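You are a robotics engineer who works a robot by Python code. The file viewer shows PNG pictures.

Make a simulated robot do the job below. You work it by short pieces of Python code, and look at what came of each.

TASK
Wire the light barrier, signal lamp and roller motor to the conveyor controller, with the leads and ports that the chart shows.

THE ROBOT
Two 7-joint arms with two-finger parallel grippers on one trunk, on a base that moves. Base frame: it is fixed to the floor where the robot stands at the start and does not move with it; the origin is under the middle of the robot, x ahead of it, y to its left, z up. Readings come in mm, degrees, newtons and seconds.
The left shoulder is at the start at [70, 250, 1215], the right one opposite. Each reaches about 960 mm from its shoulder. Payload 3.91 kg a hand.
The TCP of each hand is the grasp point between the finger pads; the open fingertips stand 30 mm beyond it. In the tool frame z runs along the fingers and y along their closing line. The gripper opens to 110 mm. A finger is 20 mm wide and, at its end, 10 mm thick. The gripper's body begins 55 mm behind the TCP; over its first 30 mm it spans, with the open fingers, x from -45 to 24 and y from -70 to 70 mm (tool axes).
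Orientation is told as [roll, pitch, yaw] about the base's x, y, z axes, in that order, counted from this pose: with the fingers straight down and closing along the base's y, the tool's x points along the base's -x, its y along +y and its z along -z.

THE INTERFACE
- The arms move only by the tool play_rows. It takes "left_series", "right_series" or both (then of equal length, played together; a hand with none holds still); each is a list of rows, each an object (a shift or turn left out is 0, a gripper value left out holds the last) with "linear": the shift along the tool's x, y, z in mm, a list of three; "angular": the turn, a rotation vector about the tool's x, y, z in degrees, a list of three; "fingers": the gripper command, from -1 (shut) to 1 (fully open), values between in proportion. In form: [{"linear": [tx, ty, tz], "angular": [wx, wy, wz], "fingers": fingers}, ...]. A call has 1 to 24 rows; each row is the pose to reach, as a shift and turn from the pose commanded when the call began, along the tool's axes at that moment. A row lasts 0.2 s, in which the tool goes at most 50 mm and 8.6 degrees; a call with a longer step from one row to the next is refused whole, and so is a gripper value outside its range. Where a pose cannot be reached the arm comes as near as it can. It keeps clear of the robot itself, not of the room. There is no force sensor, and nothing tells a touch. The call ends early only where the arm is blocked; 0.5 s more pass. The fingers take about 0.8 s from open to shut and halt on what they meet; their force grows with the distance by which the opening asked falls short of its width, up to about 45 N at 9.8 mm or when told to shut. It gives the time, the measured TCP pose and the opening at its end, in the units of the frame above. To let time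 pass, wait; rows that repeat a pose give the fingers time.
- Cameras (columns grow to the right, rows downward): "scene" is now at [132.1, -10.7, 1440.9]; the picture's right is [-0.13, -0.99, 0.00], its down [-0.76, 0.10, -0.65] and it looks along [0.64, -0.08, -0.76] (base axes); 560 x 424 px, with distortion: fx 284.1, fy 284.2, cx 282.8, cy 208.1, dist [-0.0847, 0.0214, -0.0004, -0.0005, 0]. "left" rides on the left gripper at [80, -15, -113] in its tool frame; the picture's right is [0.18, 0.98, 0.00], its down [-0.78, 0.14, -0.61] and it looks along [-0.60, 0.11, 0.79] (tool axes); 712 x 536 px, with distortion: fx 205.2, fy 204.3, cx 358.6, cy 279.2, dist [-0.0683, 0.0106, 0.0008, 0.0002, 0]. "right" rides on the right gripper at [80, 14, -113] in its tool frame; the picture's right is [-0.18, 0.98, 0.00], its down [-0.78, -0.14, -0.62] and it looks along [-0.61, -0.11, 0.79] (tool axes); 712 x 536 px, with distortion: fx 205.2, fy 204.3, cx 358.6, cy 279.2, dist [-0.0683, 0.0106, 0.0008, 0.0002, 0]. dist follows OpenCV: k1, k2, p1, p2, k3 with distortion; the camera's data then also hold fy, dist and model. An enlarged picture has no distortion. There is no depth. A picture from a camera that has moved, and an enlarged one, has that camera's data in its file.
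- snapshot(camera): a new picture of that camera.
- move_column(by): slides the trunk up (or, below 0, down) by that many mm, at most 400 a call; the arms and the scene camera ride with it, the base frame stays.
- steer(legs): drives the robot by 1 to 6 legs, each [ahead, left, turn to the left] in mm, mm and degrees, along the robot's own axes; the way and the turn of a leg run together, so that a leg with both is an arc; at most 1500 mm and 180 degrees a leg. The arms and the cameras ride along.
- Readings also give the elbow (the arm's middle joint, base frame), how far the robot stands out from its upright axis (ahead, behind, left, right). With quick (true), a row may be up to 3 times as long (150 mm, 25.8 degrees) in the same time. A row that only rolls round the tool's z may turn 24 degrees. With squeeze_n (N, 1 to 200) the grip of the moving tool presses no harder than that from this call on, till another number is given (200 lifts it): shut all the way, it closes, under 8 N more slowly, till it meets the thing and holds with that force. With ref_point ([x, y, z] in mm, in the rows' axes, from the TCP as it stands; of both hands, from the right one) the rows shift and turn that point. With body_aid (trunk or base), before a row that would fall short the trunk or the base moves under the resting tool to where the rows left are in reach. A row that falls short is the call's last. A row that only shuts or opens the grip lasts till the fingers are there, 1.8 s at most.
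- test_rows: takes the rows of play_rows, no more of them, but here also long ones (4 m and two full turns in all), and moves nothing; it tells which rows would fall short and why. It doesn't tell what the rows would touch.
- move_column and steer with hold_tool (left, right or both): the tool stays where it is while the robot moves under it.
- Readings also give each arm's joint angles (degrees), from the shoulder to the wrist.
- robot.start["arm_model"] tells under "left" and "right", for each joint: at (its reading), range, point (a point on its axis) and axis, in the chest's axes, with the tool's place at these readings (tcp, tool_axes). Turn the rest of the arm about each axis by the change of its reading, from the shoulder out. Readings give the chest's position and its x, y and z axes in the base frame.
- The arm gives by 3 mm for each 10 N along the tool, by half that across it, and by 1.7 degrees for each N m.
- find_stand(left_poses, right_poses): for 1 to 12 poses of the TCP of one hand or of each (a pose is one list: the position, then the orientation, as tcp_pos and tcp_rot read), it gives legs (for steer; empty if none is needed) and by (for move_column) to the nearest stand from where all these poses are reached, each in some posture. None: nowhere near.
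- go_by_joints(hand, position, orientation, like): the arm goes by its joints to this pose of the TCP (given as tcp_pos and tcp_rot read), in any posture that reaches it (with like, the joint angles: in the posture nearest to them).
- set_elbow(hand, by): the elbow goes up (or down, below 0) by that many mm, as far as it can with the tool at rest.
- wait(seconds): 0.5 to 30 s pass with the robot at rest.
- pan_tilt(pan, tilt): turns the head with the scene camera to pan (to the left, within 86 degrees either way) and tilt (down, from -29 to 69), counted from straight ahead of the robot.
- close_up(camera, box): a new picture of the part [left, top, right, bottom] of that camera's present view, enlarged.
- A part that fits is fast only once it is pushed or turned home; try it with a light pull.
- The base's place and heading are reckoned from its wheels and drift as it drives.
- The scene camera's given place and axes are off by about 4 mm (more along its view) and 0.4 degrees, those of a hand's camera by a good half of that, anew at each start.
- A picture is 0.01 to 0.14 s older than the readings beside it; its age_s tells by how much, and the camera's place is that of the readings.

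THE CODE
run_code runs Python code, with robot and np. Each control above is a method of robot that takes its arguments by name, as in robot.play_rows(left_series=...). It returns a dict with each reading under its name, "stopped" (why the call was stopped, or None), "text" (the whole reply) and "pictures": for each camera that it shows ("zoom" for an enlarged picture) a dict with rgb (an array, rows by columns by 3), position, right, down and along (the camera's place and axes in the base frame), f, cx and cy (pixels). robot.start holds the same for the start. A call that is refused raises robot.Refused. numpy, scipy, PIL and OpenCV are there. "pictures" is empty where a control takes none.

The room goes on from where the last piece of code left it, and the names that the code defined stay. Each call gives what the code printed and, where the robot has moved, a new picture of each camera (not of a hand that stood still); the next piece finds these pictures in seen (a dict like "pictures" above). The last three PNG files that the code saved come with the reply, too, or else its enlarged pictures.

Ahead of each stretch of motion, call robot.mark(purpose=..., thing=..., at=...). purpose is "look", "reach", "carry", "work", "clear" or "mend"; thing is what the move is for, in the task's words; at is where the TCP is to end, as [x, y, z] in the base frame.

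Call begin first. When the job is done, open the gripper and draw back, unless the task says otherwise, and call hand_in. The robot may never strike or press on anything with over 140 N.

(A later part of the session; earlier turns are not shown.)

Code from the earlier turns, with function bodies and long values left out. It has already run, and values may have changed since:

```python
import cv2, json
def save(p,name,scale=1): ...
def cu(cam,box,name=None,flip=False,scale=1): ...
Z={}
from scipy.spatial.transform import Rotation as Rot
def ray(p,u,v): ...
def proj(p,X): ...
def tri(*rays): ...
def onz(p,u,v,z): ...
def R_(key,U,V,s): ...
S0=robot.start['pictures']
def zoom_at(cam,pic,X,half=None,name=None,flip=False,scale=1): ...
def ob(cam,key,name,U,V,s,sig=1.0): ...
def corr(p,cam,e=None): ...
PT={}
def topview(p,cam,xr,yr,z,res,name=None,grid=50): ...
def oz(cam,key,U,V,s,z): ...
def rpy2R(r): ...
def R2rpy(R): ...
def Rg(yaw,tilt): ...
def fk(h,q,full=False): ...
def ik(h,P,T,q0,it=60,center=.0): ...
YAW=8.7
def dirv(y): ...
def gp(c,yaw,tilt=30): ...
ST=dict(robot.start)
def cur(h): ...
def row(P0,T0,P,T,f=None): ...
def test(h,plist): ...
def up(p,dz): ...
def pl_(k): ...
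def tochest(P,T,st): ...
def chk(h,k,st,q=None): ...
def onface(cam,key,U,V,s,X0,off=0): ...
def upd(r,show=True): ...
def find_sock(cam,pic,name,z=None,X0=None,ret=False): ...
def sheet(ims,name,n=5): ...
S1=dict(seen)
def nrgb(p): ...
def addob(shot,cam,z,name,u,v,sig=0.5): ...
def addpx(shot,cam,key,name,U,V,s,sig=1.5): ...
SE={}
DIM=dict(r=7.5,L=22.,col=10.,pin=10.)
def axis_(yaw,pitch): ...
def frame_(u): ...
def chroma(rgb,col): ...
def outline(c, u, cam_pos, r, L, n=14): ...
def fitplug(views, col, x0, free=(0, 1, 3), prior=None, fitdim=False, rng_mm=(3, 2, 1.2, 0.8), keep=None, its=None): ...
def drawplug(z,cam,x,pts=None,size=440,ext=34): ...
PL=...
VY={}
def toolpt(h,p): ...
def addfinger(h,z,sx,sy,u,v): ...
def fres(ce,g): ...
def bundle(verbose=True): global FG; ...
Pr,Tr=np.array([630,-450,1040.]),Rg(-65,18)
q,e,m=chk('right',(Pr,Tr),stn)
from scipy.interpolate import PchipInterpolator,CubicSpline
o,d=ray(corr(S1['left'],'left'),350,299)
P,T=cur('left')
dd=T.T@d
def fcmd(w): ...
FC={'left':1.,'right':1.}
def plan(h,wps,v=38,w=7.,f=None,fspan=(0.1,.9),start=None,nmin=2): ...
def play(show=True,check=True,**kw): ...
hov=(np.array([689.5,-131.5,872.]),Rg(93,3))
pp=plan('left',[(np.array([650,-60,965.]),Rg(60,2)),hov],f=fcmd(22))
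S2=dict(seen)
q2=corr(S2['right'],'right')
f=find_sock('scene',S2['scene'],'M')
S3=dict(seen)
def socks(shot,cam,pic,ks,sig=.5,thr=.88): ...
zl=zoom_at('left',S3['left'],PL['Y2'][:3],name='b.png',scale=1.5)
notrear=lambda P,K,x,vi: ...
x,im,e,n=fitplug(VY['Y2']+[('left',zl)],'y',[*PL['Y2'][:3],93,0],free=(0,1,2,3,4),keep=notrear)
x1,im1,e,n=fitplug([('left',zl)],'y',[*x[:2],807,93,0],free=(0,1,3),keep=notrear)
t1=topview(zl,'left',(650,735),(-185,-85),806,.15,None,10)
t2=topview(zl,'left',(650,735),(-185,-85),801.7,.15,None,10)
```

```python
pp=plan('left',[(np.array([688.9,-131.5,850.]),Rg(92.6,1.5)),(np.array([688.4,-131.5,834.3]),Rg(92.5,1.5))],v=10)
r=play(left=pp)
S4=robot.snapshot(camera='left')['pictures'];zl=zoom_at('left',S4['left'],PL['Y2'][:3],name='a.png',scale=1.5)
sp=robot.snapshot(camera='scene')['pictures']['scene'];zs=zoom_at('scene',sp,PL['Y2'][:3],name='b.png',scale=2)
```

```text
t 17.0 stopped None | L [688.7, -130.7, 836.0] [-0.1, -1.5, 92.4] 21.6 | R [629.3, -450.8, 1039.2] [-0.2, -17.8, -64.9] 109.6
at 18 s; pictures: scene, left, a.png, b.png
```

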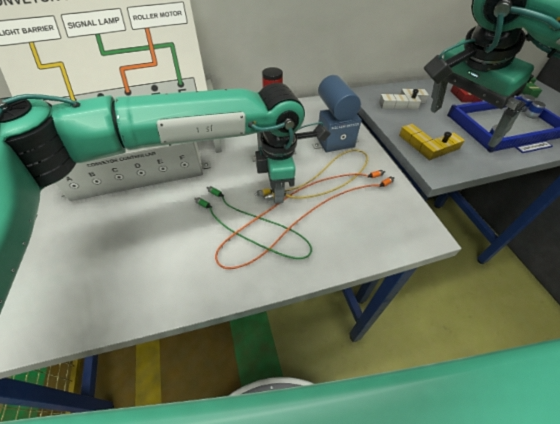

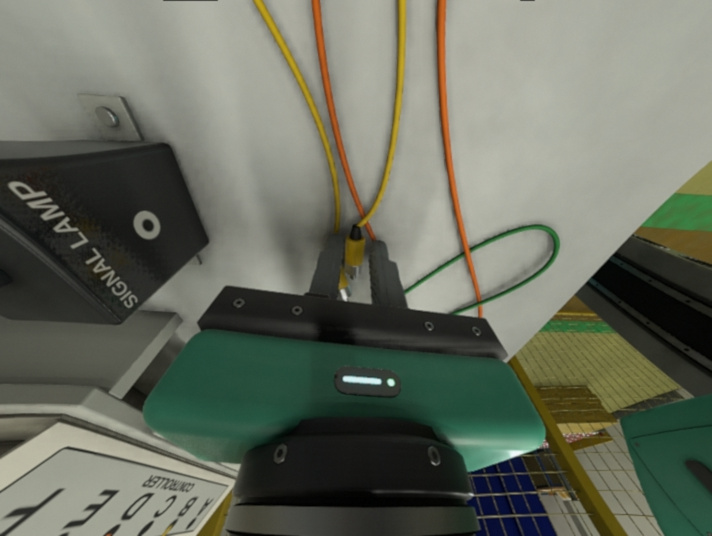

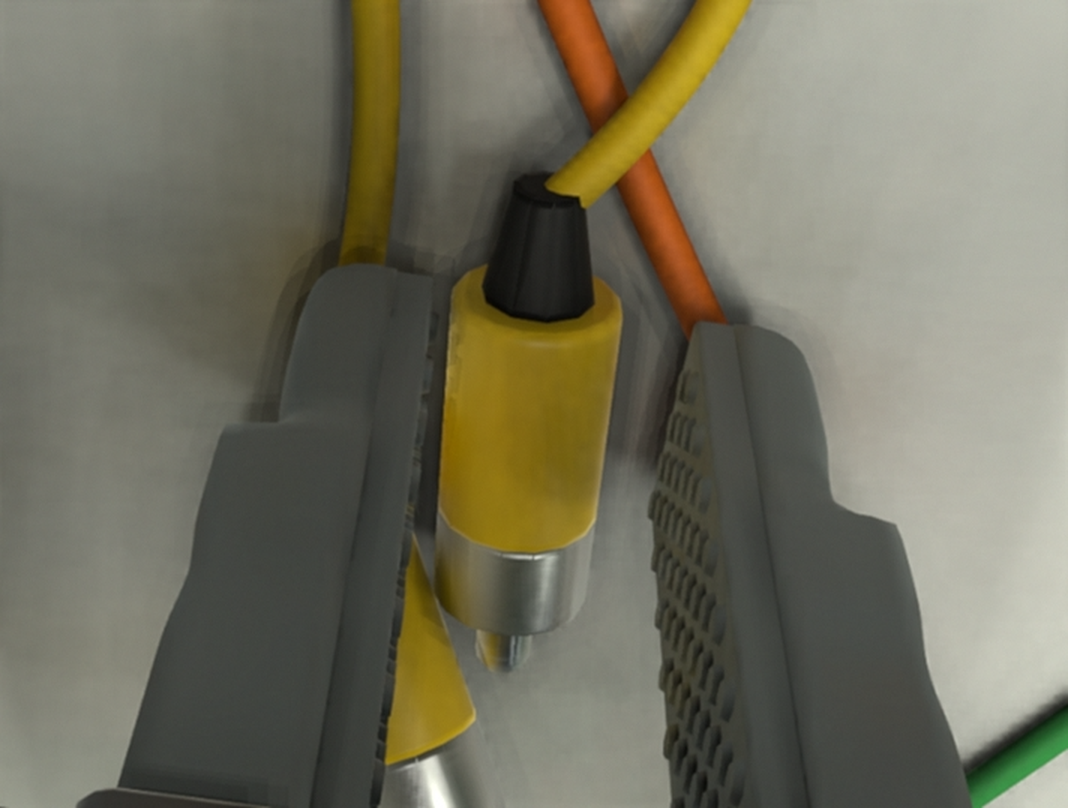

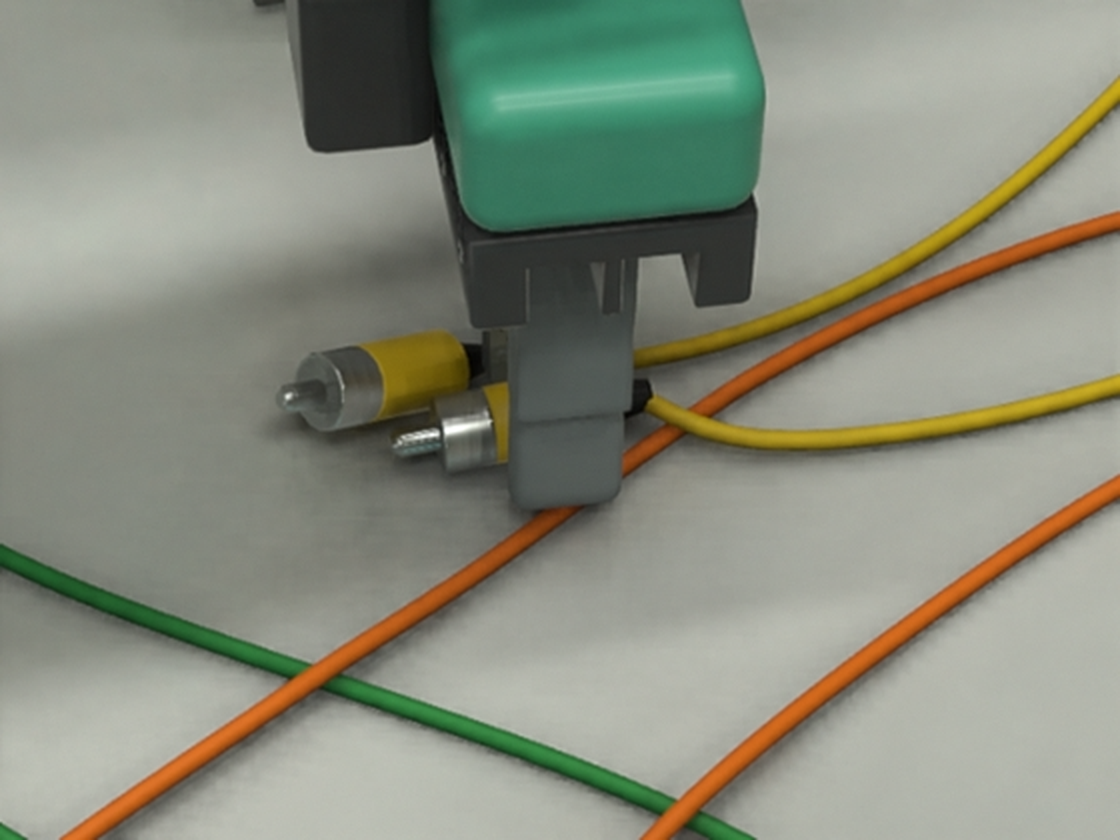

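```python
socks('4left','left',S4['left'],['L'],.8);s=bundle()
x,im,e,n=fitplug([('left',zl),('scene',zs)],'y',[691,-129.5,807.5,92.5,0],free=(0,1,2,3),keep=lambda P,K,x,vi:(K==1) if vi else K!=2);print(np.round(x,2).tolist(),e,n)
def intool(h,x): P,T=cur(h);return T.T@(x[:3]-P),T.T@axis_(x[3],x[4])
print(intool('left',x))
x2,im2,e,n=fitplug([('left',zl)],'y',x[:5],free=(0,1,2,3,4),keep=notrear,prior=lambda y:[y[4]/1.]);print(np.round(x2,2).tolist(),e,n,intool('left',x2))
q=corr(zs,'scene');imm=zs['rgb'].copy()
for p in [[10,10.8+10,30],[-10,10.8+10,30],[10,10.8,30],[10,20.8,10],[-10,20.8,10]]:
    u,v=proj(q,toolpt('left',p));cv2.circle(imm,(int(round(u)),int(round(v))),2,(255,0,0),1)
sheet(im+im2,'a.png');save(imm,'b.png',2)
print(ST['left_tcp_pos'],robot.snapshot(camera='left')['text'])
```

```text
4left L [1.13, 0.78] 0.92 3.47 True
rms 0.44 yaw 8.67 pitch 49.93 sdA [0.8 0.7 0.9] drift [-1.94, 0.6, -0.0] finger [ 9.7  0.9 29.7]
scene [0.19, 0.42, 3.34, -0.03, 0.23, -0.44] sd [1.18, 1.98, 0.88, 0.16, 0.1, 0.08]
left [0.57, -0.53, -0.64, -0.27, -0.22, 0.18] sd [0.3, 0.44, 0.7, 0.12, 0.08, 0.07]
right [-2.42, 1.2, 1.66, -0.11, 0.21, 0.11] sd [0.26, 0.4, 0.71, 0.1, 0.07, 0.07]
{'A': [742.0, 325.4, 844.9], 'B': [749.6, 276.0, 844.9], 'C': [757.1, 226.7, 844.9], 'D': [764.6, 177.3, 844.9], 'E': [772.1, 127.9, 844.9], 'F': [779.7, 78.6, 844.9], 'L': [814.3, -143.6, 844.6], 'LB': [706.5, 557.4, 845.0], 'M': [840.7, -321.2, 844.9]}
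[690.94, -129.6, 805.89, 96.83, 0.0, 7.3, 21.8] 0.12743582518539096 [42, 14]
(array([-0.2, -2.2, 30.1]), array([-1. ,  0.1,  0. ]))
[691.31, -131.94, 809.11, 96.51, -0.11, 7.3, 21.8] 0.032141896308883054 [42] (array([ 2. , -2.5, 26.9]), array([-1. ,  0.1,  0. ]))
[688.7, -130.7, 836.0] taken
at 18 s; pictures: a.png, b.png
```

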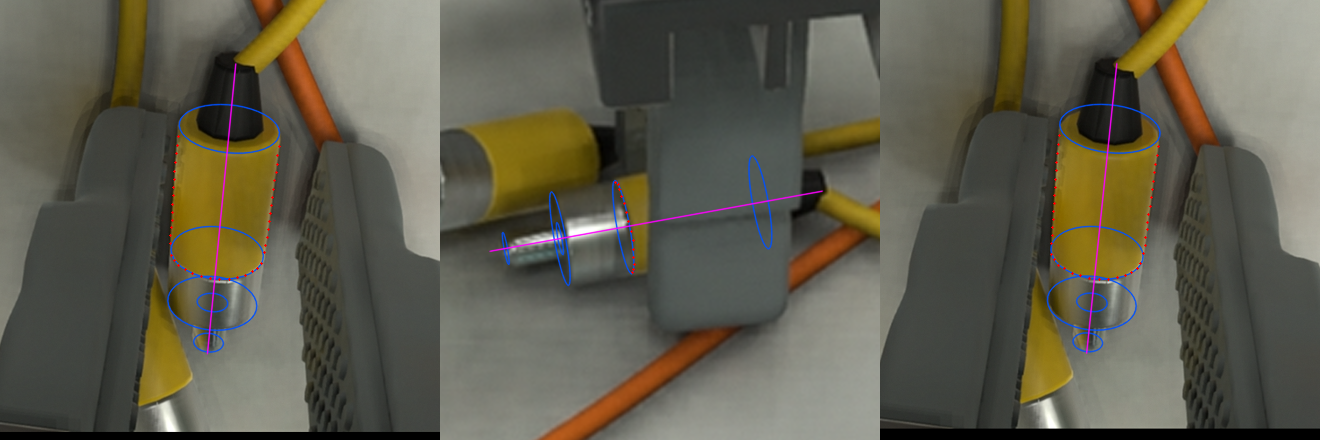

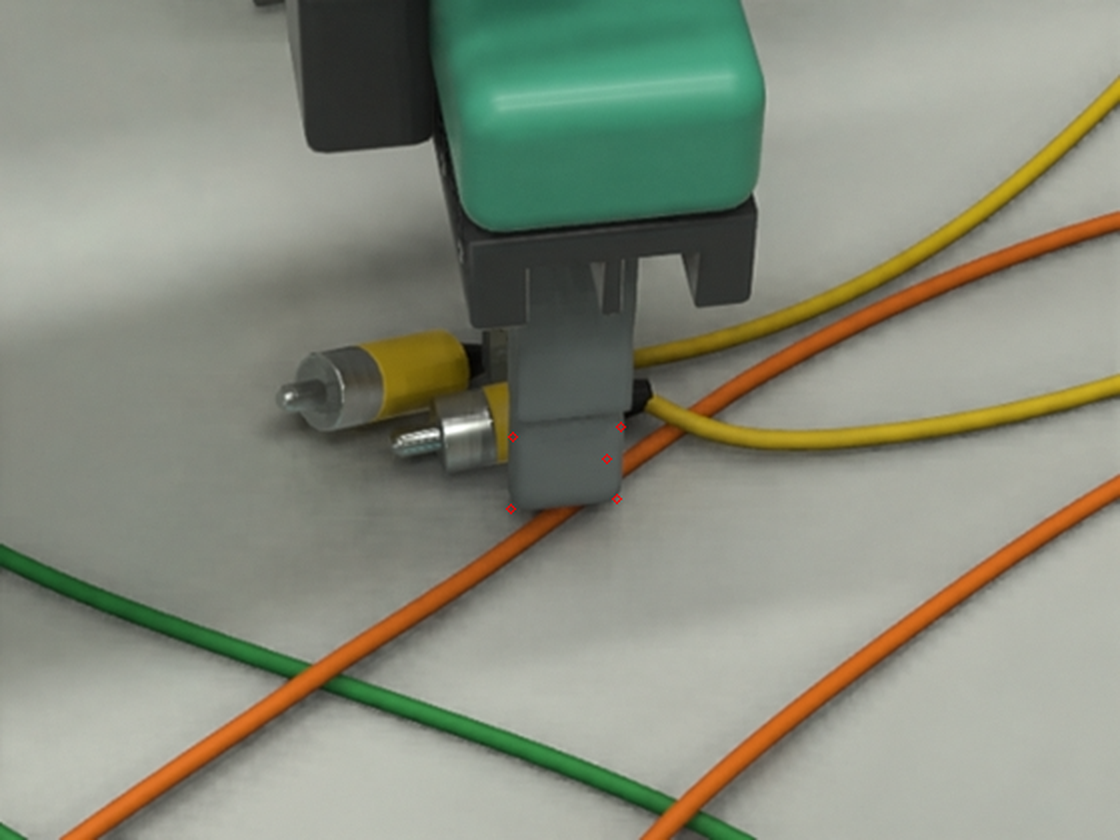

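```python
def rel(h,rows,**kw):
    r=robot.play_rows(**{h+'_series':rows},**kw);upd(r)
    fs=[x['fingers'] for x in rows if 'fingers' in x]
    if fs:FC[h]=fs[-1]
    if r['stopped']:print(r['text'])
    return r
r=rel('left',[{'linear':[0,0,1.5]},{'linear':[0,0,2.8]},{'linear':[0,0,2.8],'fingers':-1}])
def snap(c): return robot.snapshot(camera=c)['pictures'][c]
zl=zoom_at('left',snap('left'),PL['Y2'][:3],name='a.png',scale=1.5)
zs=zoom_at('scene',snap('scene'),PL['Y2'][:3],name='b.png',scale=2)
```

```text
t 19.1 stopped None | L [689.3, -130.2, 833.8] [-0.2, -1.4, 92.4] 13.5 | R [629.4, -450.6, 1039.1] [-0.2, -17.8, -64.9] 109.6
at 19 s; pictures: scene, left, a.png, b.png
```

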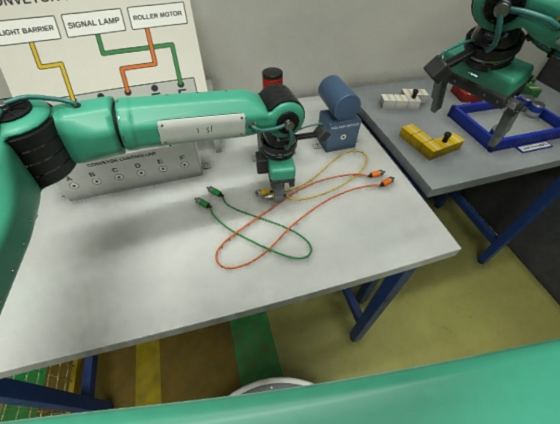

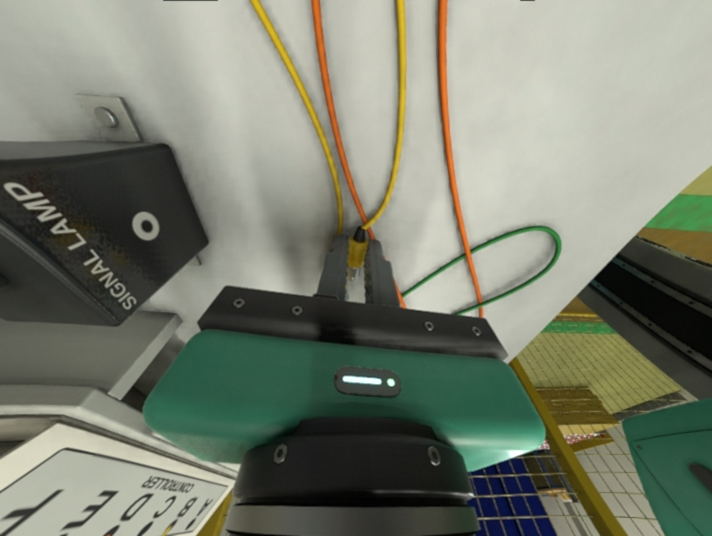

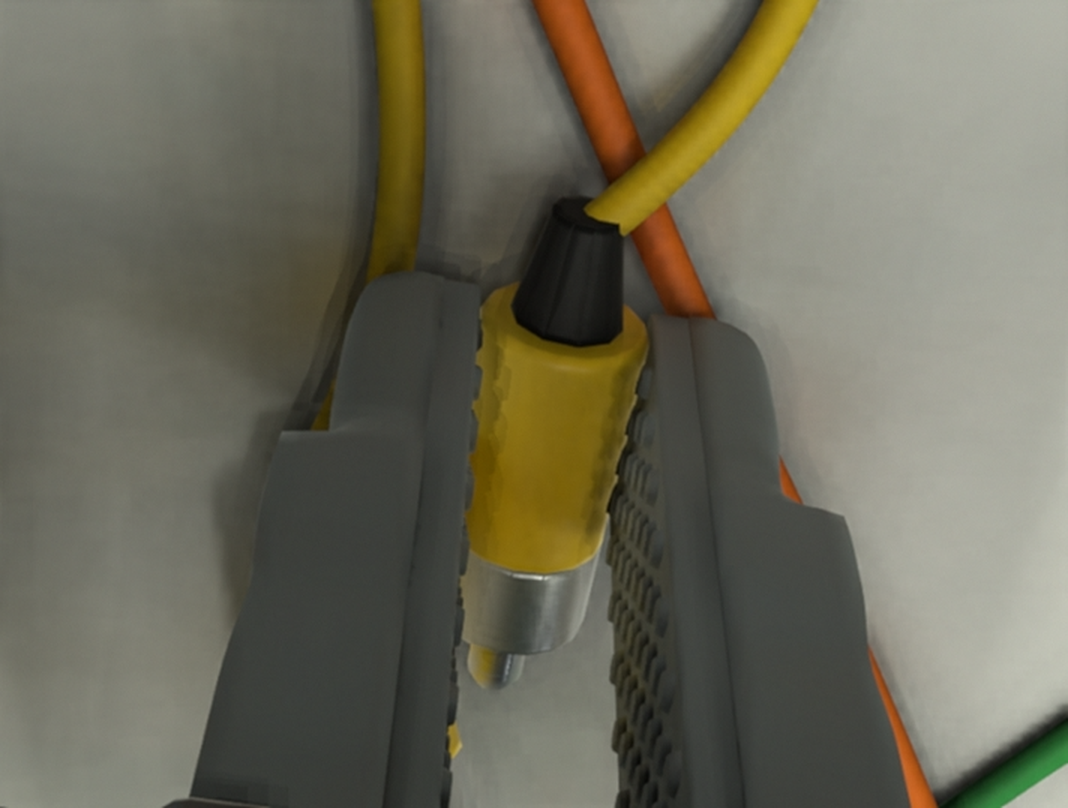

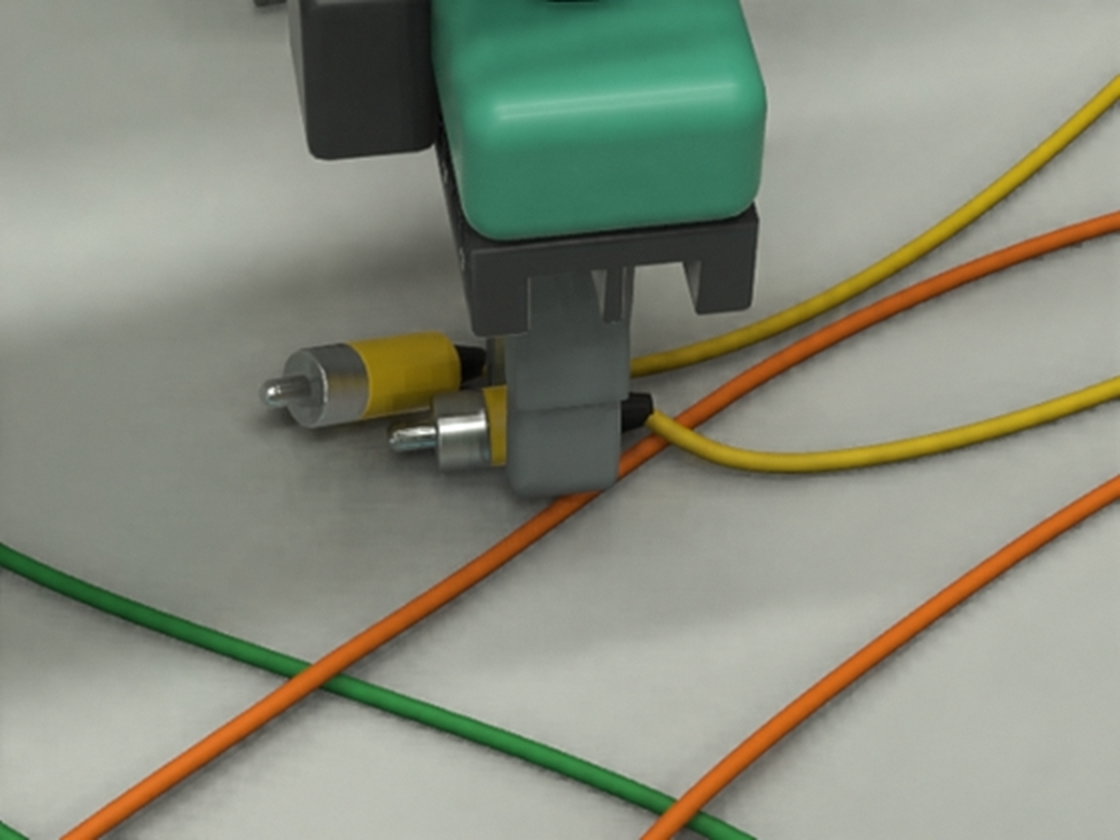

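```python
robot.mark(purpose='carry',thing='plug of the yellow lead to port B',at=[727,273,871])
pp=plan('left',[(np.array([684,-128,858.]),Rg(92,1.5)),(np.array([640,-70,885.]),Rg(84,1.5)),(np.array([598,90,890.]),Rg(55,1.5))],v=26)
print(len(pp));r=play(left=pp)
sp=snap('scene');Z['t']=cu('scene',[150,120,410,300],'a.png',scale=2)
```

```text
13
t 22.2 stopped None | L [596.1, 89.7, 887.1] [0.2, -1.6, 55.2] 13.4 | R [629.7, -450.4, 1039.3] [-0.2, -17.8, -64.9] 109.6
at 22 s; pictures: scene, left, a.png
```

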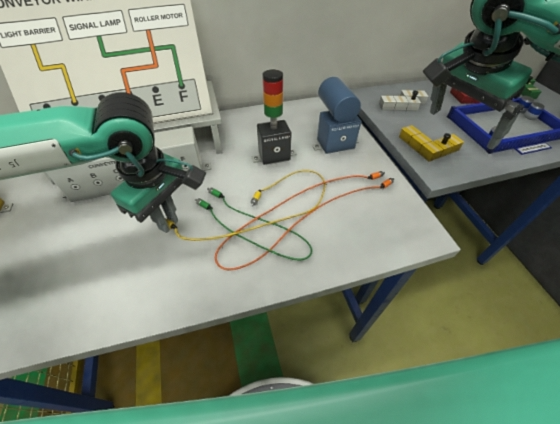

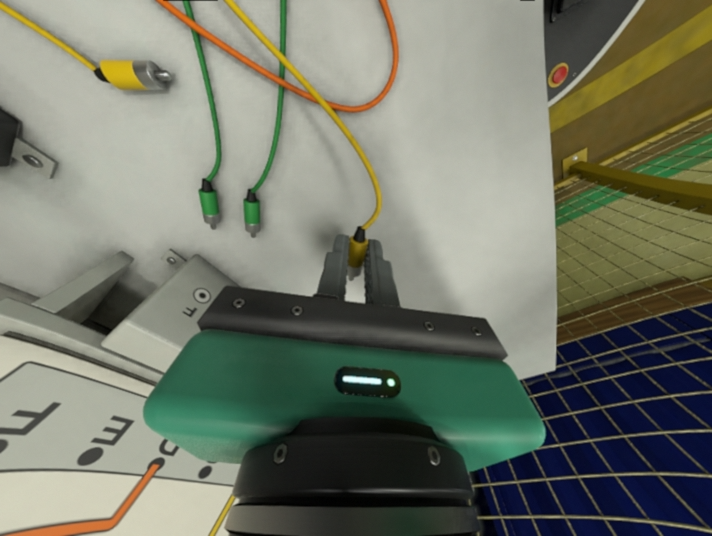

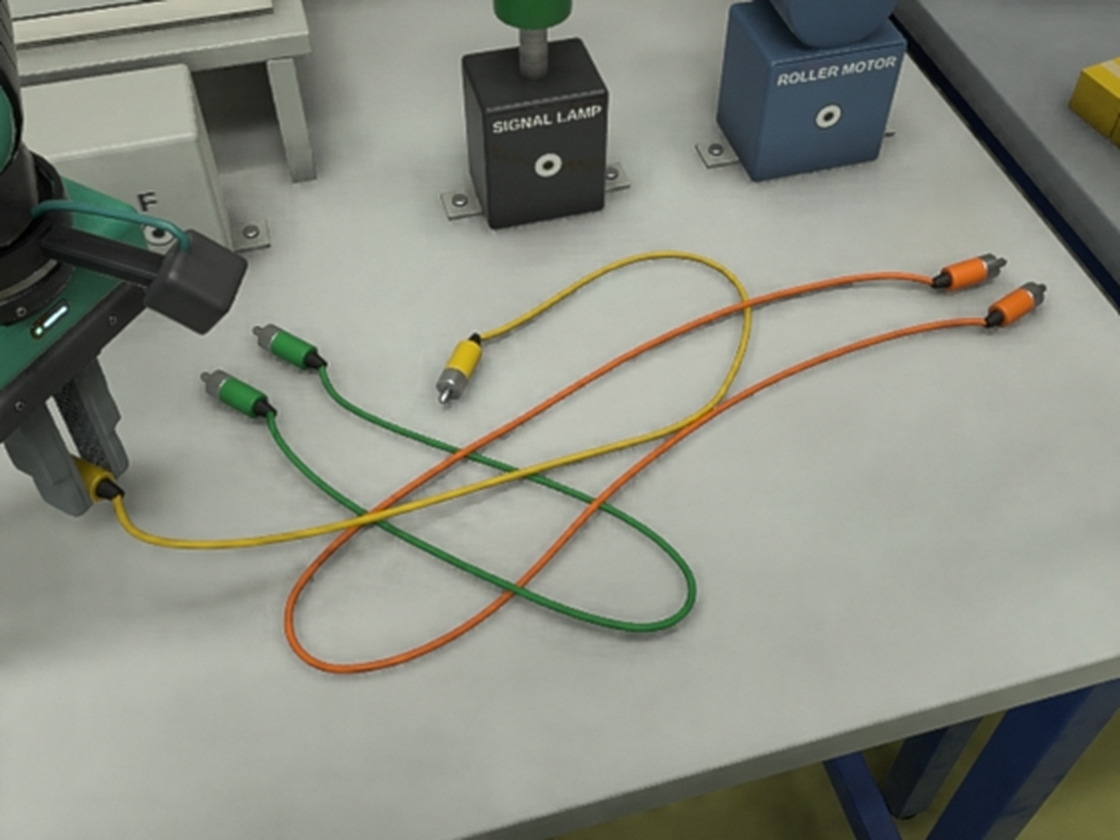

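```python
S5l=snap('left');socks('5left','left',S5l,['F'],.8)
zl=zoom_at('left',S5l,toolpt('left',[-8,0,27]))
def fromtool(h,c,u):
    P,T=cur(h);C=P+T@c;U=T@u;return [*C,np.degrees(np.arctan2(U[1],U[0])),np.degrees(np.arcsin(U[2]))]
def pluguv(tilt): return Rg(0,tilt).T@np.array([1.,0,0])
DIM['r']=7.4
HP={'c':np.array([0.,0,26.6]),'u':pluguv(1.4)}
x0=fromtool('left',HP['c'],HP['u'])
def pri(h,zt,u0,sz=.5,sa=1.):
    def f(y):
        c,u=intool(h,y);return [c[1]/.5,(c[2]-zt)/sz,np.degrees(u[1])/1.,np.degrees(np.cross(u,u0)[1])/sa]
    return f
x,im,e,n=fitplug([('left',zl)],'y',x0,free=(0,1,2,3,4),keep=lambda P,K,x,vi:K!=0,prior=pri('left',26.6,HP['u']));print(intool('left',x),e,n)
save(drawplug(zl,'left',x,size=800),'b.png')
HP['c'],HP['u']=intool('left',x)
def inspose(sock,gap,tilt,c=None,yaw=None):
    # gap: pin tip to the face (negative: pin inside)
    T=Rg(YAW if yaw is None else yaw,tilt);c=HP['c'] if c is None else c
    return PT[sock]-dirv(YAW)*(gap+DIM['pin']+DIM['col']+DIM['L']/2)-T@c,T
pre=inspose('B',12,1.4);print(pre[0])
pp=plan('left',[(np.array([630,205,888.]),Rg(25,1.5)),(pre[0]-dirv(YAW)*22+[0,-2,2],Rg(YAW+1,1.4)),pre],v=26)
print(len(pp));r=play(left=pp)
sp=snap('scene');Z['t']=cu('scene',[60,120,400,300],'a.png',scale=2)
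zl=zoom_at('left',snap('left'),toolpt('left',[-25,0,27]),name='c.png',scale=1.5)
```

```text
5left F [-0.12, 1.03] 0.92 3.47 True
(array([-2.7, -1.2, 29.2]), array([-1., -0.,  0.])) 0.03394134698160165 [19]
[702.7 270.  874. ]
11
t 25.6 stopped None | L [704.9, 269.2, 874.3] [-0.1, -1.4, 8.5] 13.4 | R [629.9, -449.4, 1040.2] [-0.2, -17.8, -64.9] 109.6
at 26 s; pictures: scene, left, b.png, a.png, c.png
```

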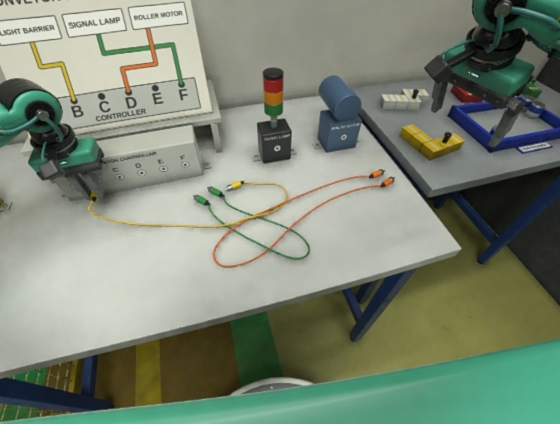

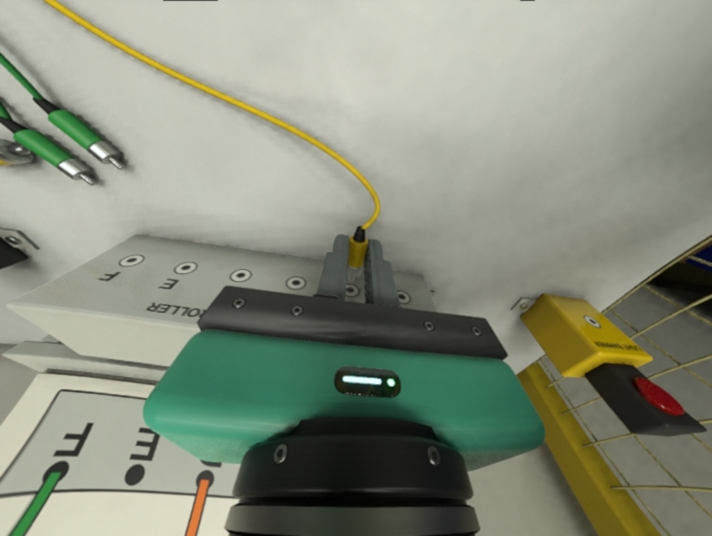

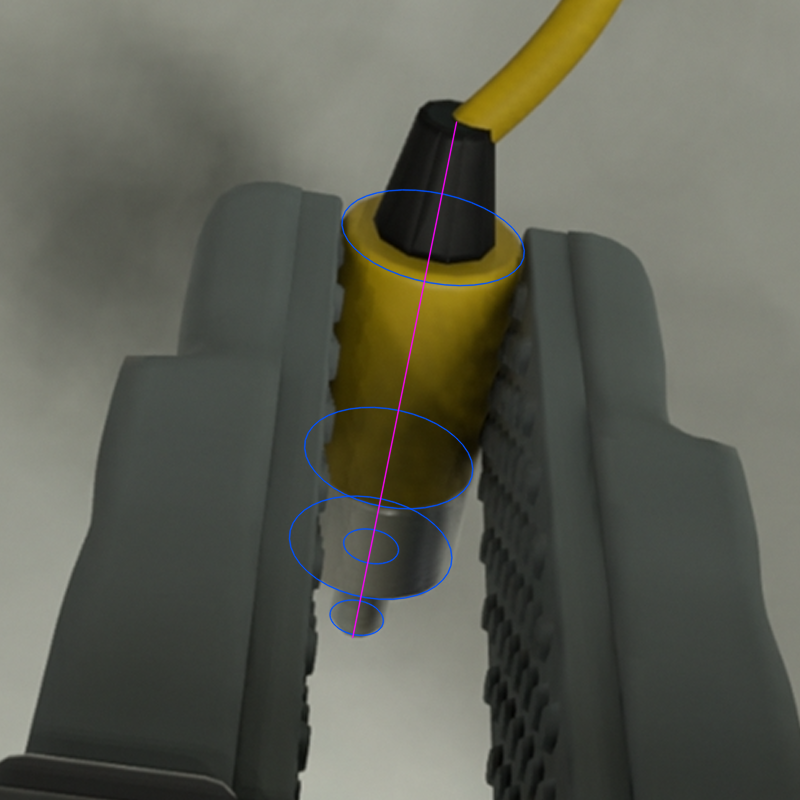

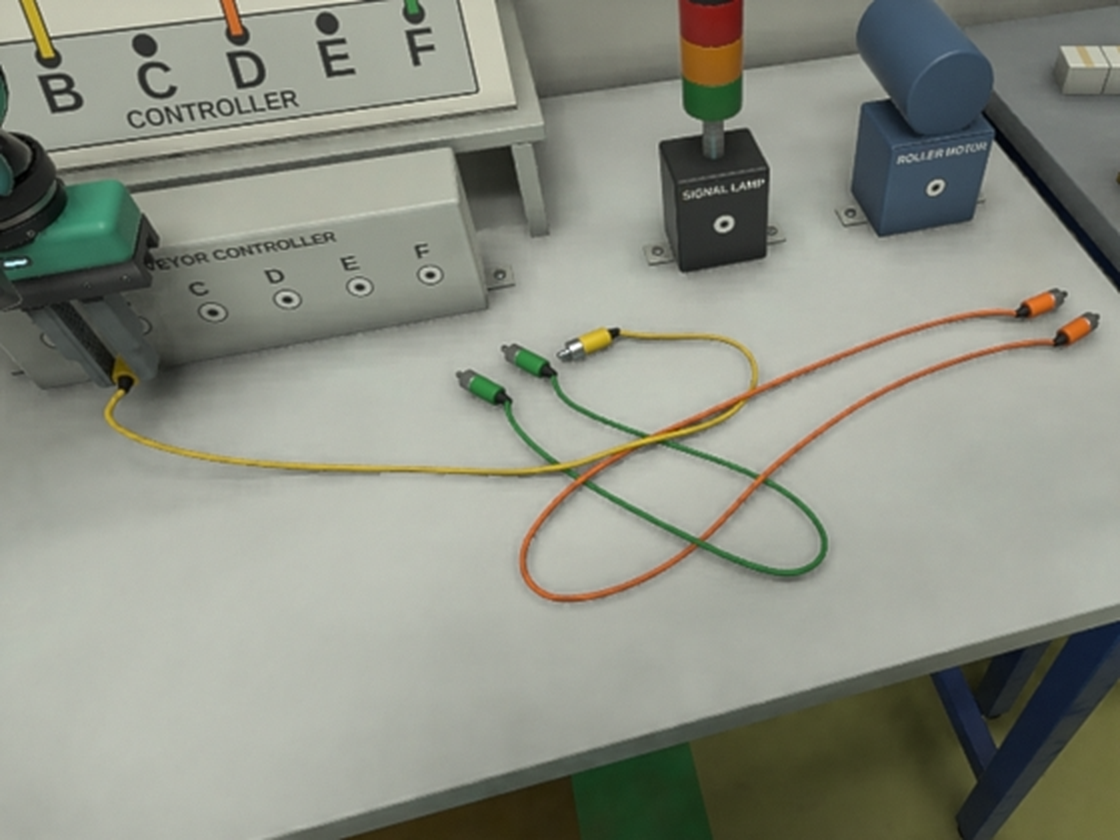

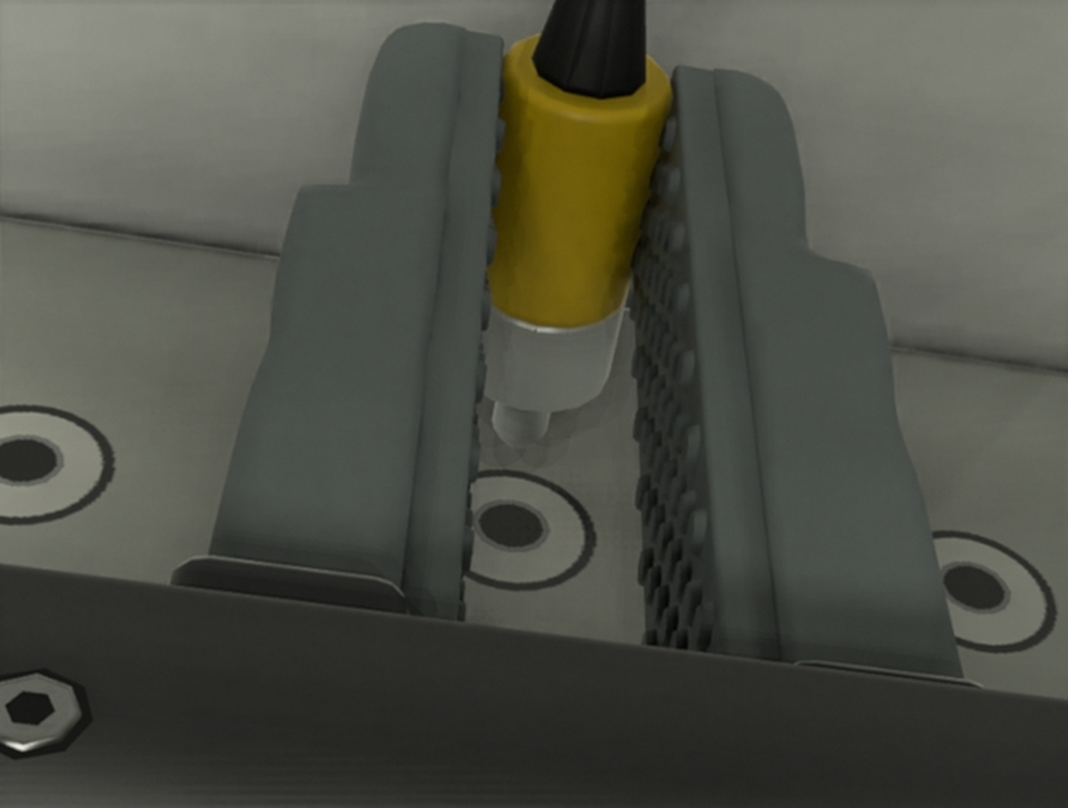

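```python
S6l=snap('left');ims=socks('6left','left',S6l,['B','C','D','E','F','LB'],.8);socks('6scene','scene',sp,['C','F','L','M']);s=bundle()
zs=zoom_at('scene',sp,toolpt('left',[0,0,27]))
zl=zoom_at('left',S6l,toolpt('left',[-10,0,27]))
outs=[]
for zt,xt in[(26.6,-0.6),(28,-1.7)]:
    x=np.array(fromtool('left',np.array([xt,-.5,zt]),pluguv(1.4))+[7.5,22])
    outs+=[drawplug(zs,'scene',x,size=640,ext=36),drawplug(zl,'left',x,size=640,ext=30)]
sheet(outs,'a.png',2);save(zs,'b.png',2)
```

```text
6left B [1.22, 0.44] 0.77 3.96 False
6left C [0.22, 0.7] 0.91 3.49 True
6left D [0.37, 0.64] 0.92 3.47 True
6left E [0.53, 0.71] 0.92 3.47 True
6left F [0.58, 0.69] 0.92 3.48 True
6left LB [-1.6, 0.55] 0.93 3.46 True
6scene C [-0.26, 0.07] 0.92 3.49 True
6scene F [-0.24, 0.28] 0.93 3.46 True
6scene L [-0.22, 0.44] 0.93 3.46 True
6scene M [-0.2, 0.14] 0.93 3.45 True
rms 0.42 yaw 8.72 pitch 49.90 sdA [0.5 0.4 0.7] drift [-2.04, 0.59, -0.01] finger [ 9.7  0.9 29.7]
scene [-0.04, 0.46, 3.44, -0.03, 0.26, -0.48] sd [1.08, 1.95, 0.81, 0.15, 0.09, 0.06]
left [0.66, -0.43, -0.45, -0.23, -0.24, 0.14] sd [0.24, 0.41, 0.64, 0.1, 0.06, 0.06]
right [-2.4, 1.23, 1.76, -0.09, 0.21, 0.08] sd [0.25, 0.39, 0.68, 0.1, 0.07, 0.06]
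{'A': [741.6, 325.2, 844.7], 'B': [749.1, 275.9, 844.7], 'C': [756.7, 226.6, 844.7], 'D': [764.3, 177.3, 844.7], 'E': [771.8, 128.0, 844.7], 'F': [779.4, 78.6, 844.7], 'L': [814.2, -143.4, 844.3], 'LB': [705.9, 556.9, 844.7], 'M': [840.8, -321.1, 844.8]}
at 26 s; pictures: a.png, b.png
```

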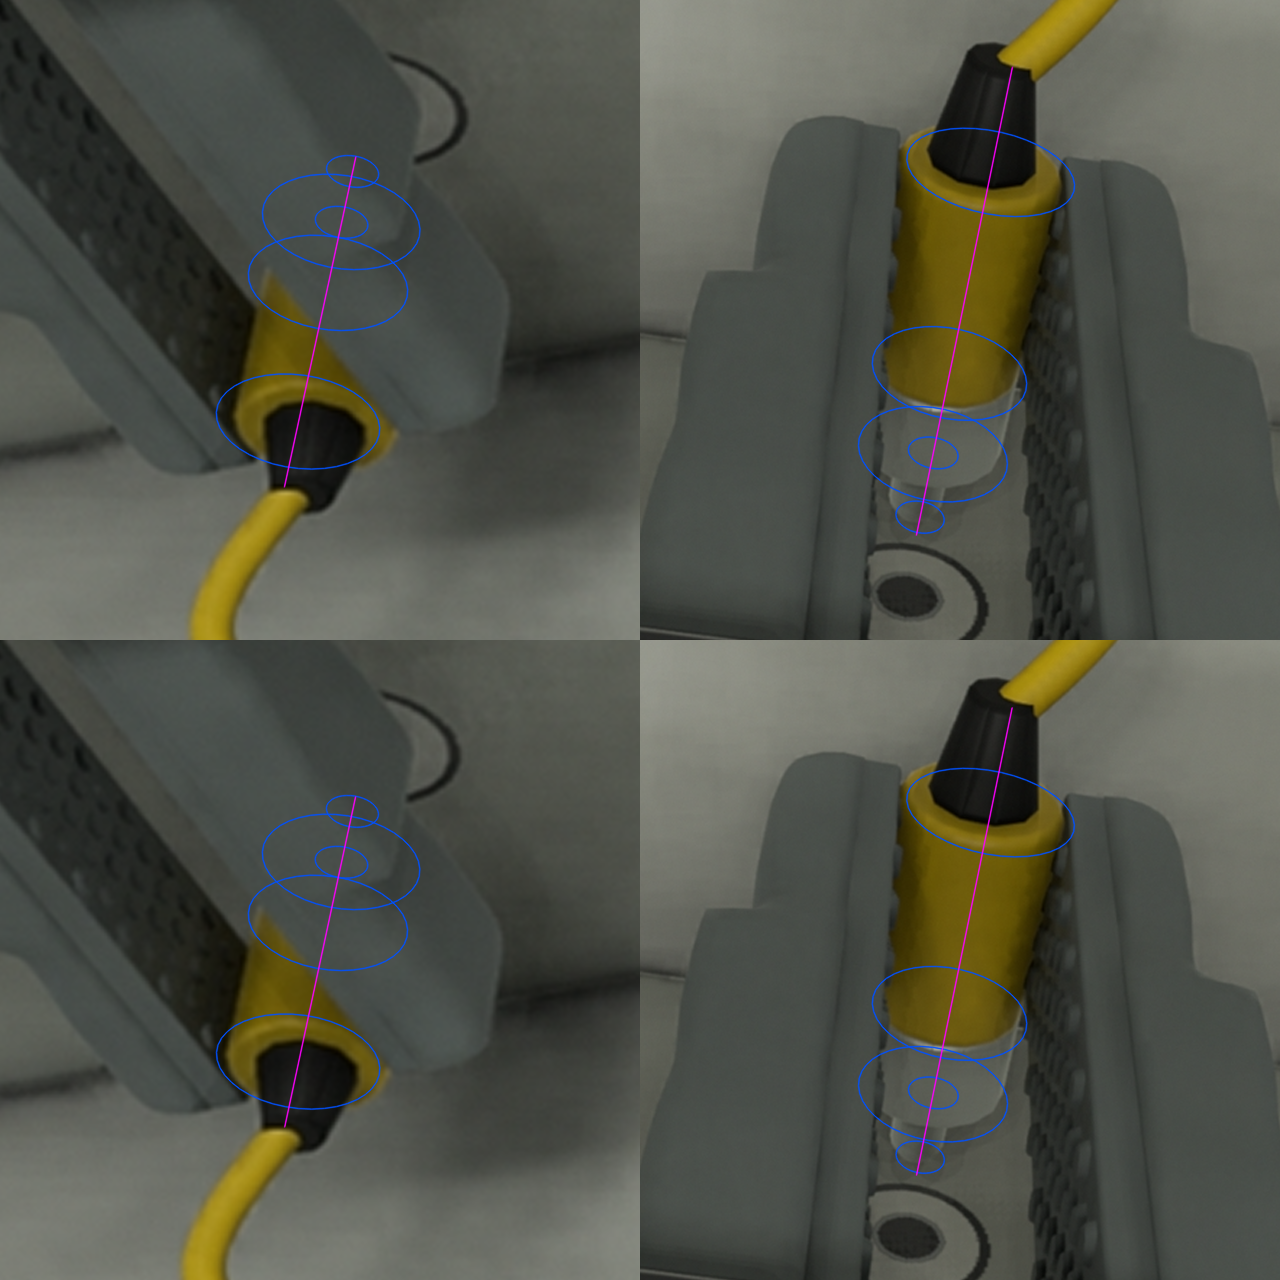

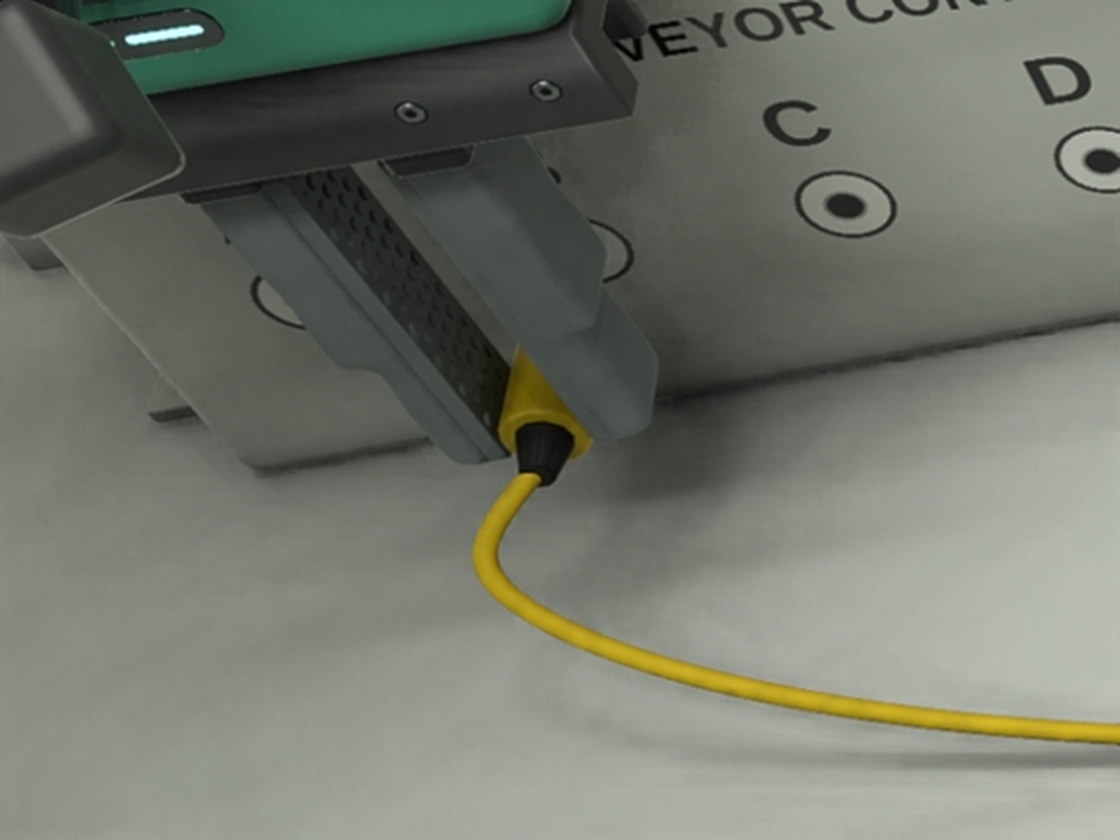

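```python
def toolview(h,z,zt,xr=(-62,28),yr=(-22,22),res=.08,pose=None,gain=1.6):
    P,T=pose or cur(h);q=corr(z,h)
    xs=np.arange(xr[0],xr[1],res);ys=np.arange(yr[1],yr[0],-res);Xg,Yg=np.meshgrid(xs,ys,indexing='ij')
    W=P+np.stack([Xg.ravel(),Yg.ravel(),np.full(Xg.size,zt)],1)@T.T
    uv=proj(q,W).reshape(*Xg.shape,2).astype(np.float32)
    im=np.clip(cv2.remap(z['rgb'],uv[...,0],uv[...,1],cv2.INTER_CUBIC).astype(float)*gain,0,255).astype(np.uint8);ov=im.copy()
    for x in np.arange(np.ceil(xr[0]/5)*5,xr[1],5):
        r=int(round((x-xr[0])/res));cv2.line(ov,(0,r),(im.shape[1],r),(0,0,255),1)
        for i in(im,ov):cv2.putText(i,str(int(x)),(2,r-2),0,.45,(255,255,255),1)
    for y in np.arange(np.ceil(yr[0]/5)*5,yr[1],5):
        c=int(round((yr[1]-y)/res));cv2.line(ov,(c,0),(c,im.shape[0]),(255,0,0) if y==0 else(0,0,255),1)
        for i in(im,ov):cv2.putText(i,str(int(y)),(c+2,12),0,.45,(255,255,255),1)
    return cv2.addWeighted(im,.7,ov,.3,0)
a=toolview('left',zl,26.6);b=toolview('left',zl,29.7)
sheet([a,b],'a.png')
P,T=cur('left');print('B in tool',T.T@(PT['B']-P),ST['left_tcp_pos'])
q=corr(zl,'left');print(T.T@(q['position']-P))
```

```text
B in tool [-44.    0.2  30.7] [704.9, 269.2, 874.3]
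[  81.8  -13.9 -112.9]
at 26 s; pictures: a.png
```

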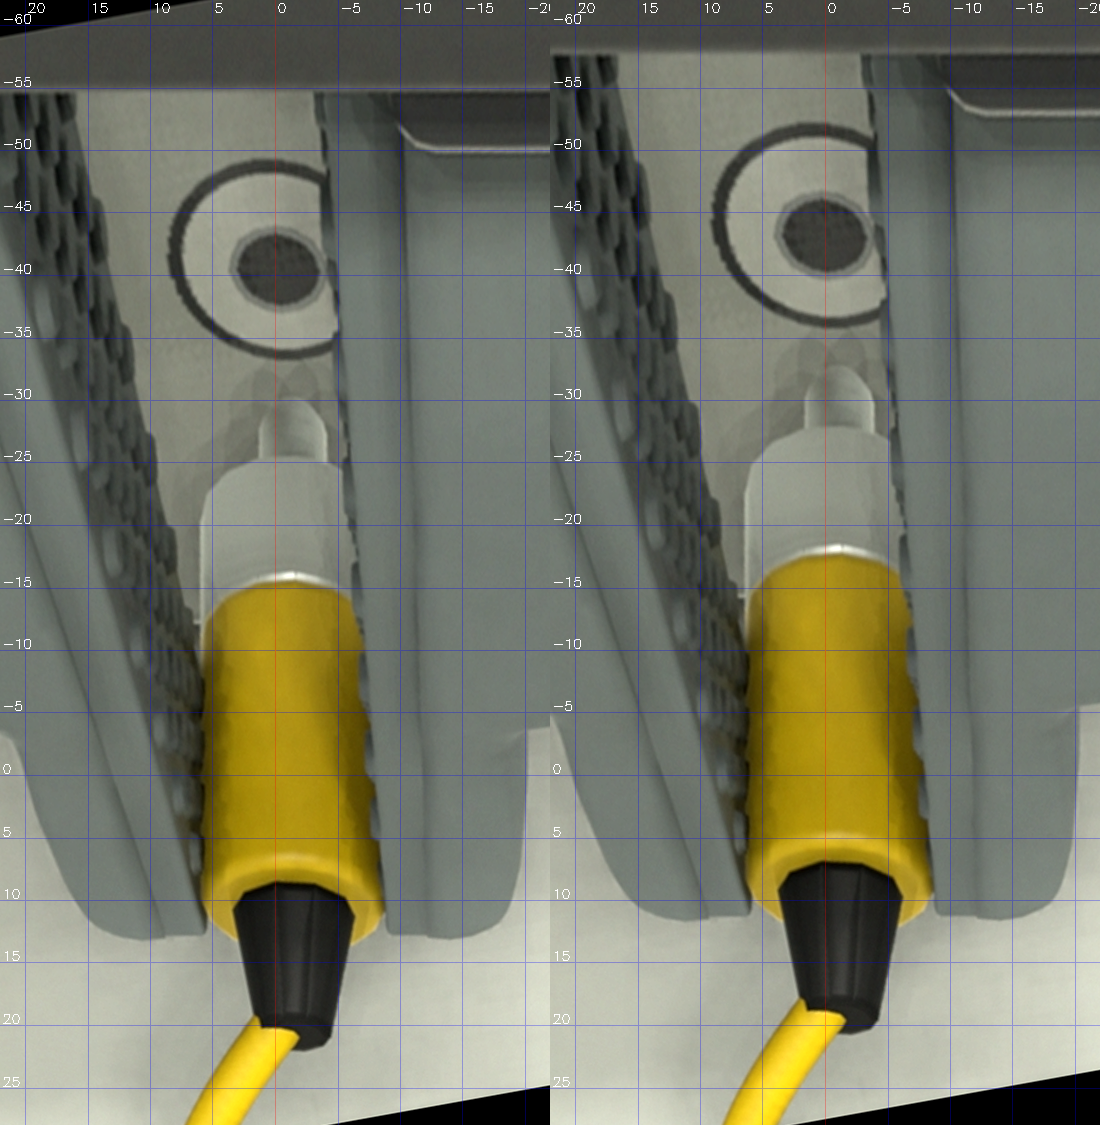

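```python
np.set_printoptions(precision=2)
rr=robot.snapshot(camera='right');pr_=rr['pictures']['right']
print(S2['right']['position'],S2['right']['along']*100,S2['right']['right']*100);print(pr_['position'],pr_['along']*100,pr_['right']*100,rr.get('right_tcp_pos'),ST['right_tcp_pos'])
def mount(p,pos,rot):
    T=rpy2R(rot);A=np.stack([p['right'],p['down'],p['along']],1);return T.T@(p['position']-np.array(pos)),T.T@A
LM=[(S0['left'],[477.1,154.8,1165.0],[0,.1,.1]),(S1['left'],[593.8,82.5,1015.6],[0,.2,.1]),(S3['left'],[688.9,-131.6,874.3],[-.1,-3.1,93.1]),(S4['left'],[688.7,-130.7,836.0],[-.1,-1.5,92.4]),(S5l,[596.1,89.7,887.1],[.2,-1.6,55.2]),(S6l,[704.9,269.2,874.3],[-.1,-1.4,8.5])]
RM=[(S0['right'],[416.5,-279.3,1195.1],[-.1,0,0]),(S1['right'],[534.9,-348.7,1044.9],[-.1,0,0]),(S2['right'],[630.2,-449.7,1039.6],[-.2,-17.8,-64.9]),(pr_,ST['right_tcp_pos'],ST['right_tcp_rot'])]
for L in(LM,RM):
    for a in L: m=mount(*a);print(m[0],m[1][:,2]*100,m[1][:,0]*100)
print({k:np.round(v,2).tolist() for k,v in SE.items()})
```

```text
[ 597.5 -343.2 1121.2] [ 24.61 -78.65 -56.65] [96.32 26.33  5.3 ]
[ 596.5 -341.5 1123. ] [ 24.62 -78.59 -56.72] [96.32 26.32  5.34] None [629.9, -449.4, 1040.2]
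[  81.72  -14.76 -113.36] [-60.52  11.15  78.82] [17.9  98.39 -0.18]
[  80.42  -13.06 -114.32] [-60.78  10.93  78.64] [17.83 98.4   0.1 ]
[  79.81  -12.87 -114.96] [-60.59  10.5   78.85] [17.62 98.43  0.44]
[  80.41  -14.22 -113.82] [-60.21  11.25  79.04] [17.81 98.4  -0.44]
[  79.6   -14.61 -113.52] [-60.5   11.11  78.85] [17.75 98.42 -0.24]
[  81.1   -14.46 -112.79] [-60.73  11.02  78.68] [18.   98.37  0.12]
[  81.1    16.21 -111.13] [-60.47 -10.78  78.91] [-17.91  98.38  -0.29]
[  81.     15.2  -112.73] [-60.49 -10.71  78.91] [-17.76  98.41  -0.26]
[  80.09   15.18 -111.47] [-60.44 -10.8   78.94] [-17.82  98.39  -0.19]
[  81.21   15.13 -113.09] [-60.37 -10.77  78.99] [-17.84  98.39  -0.22]
{'0left': [-0.01, 0.16, -0.04, -0.04, -0.07, -0.02], '0right': [-0.07, -0.0, -0.05, -0.02, 0.0, -0.05], '0scene': [-0.05, 0.06, 0.01, -0.03, -0.0, -0.01], '1left': [-0.05, -0.08, 0.02, 0.02, 0.07, 0.05], '1right': [-0.01, 0.0, 0.02, -0.0, -0.01, -0.0], '1scene': [0.01, -0.01, -0.04, 0.01, 0.0, -0.01], '2right': [0.19, 0.06, -0.16, 0.02, 0.05, 0.04], '3left': [0.46, -0.76, 0.13, 0.05, 0.05, 0.06], '3scene': [0.02, -0.02, 0.05, 0.0, 0.0, 0.0], '4left': [0.03, 0.34, 0.12, -0.03, 0.01, -0.03], '5left': [-0.13, 0.18, -0.12, -0.03, -0.03, -0.02], '6left': [0.06, 0.02, 0.12, 0.0, -0.02, -0.01], '6scene': [0.02, -0.02, 0.0, 0.01, 0.01, -0.0]}
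at 26 s; pictures: none, as the robot has not moved
```

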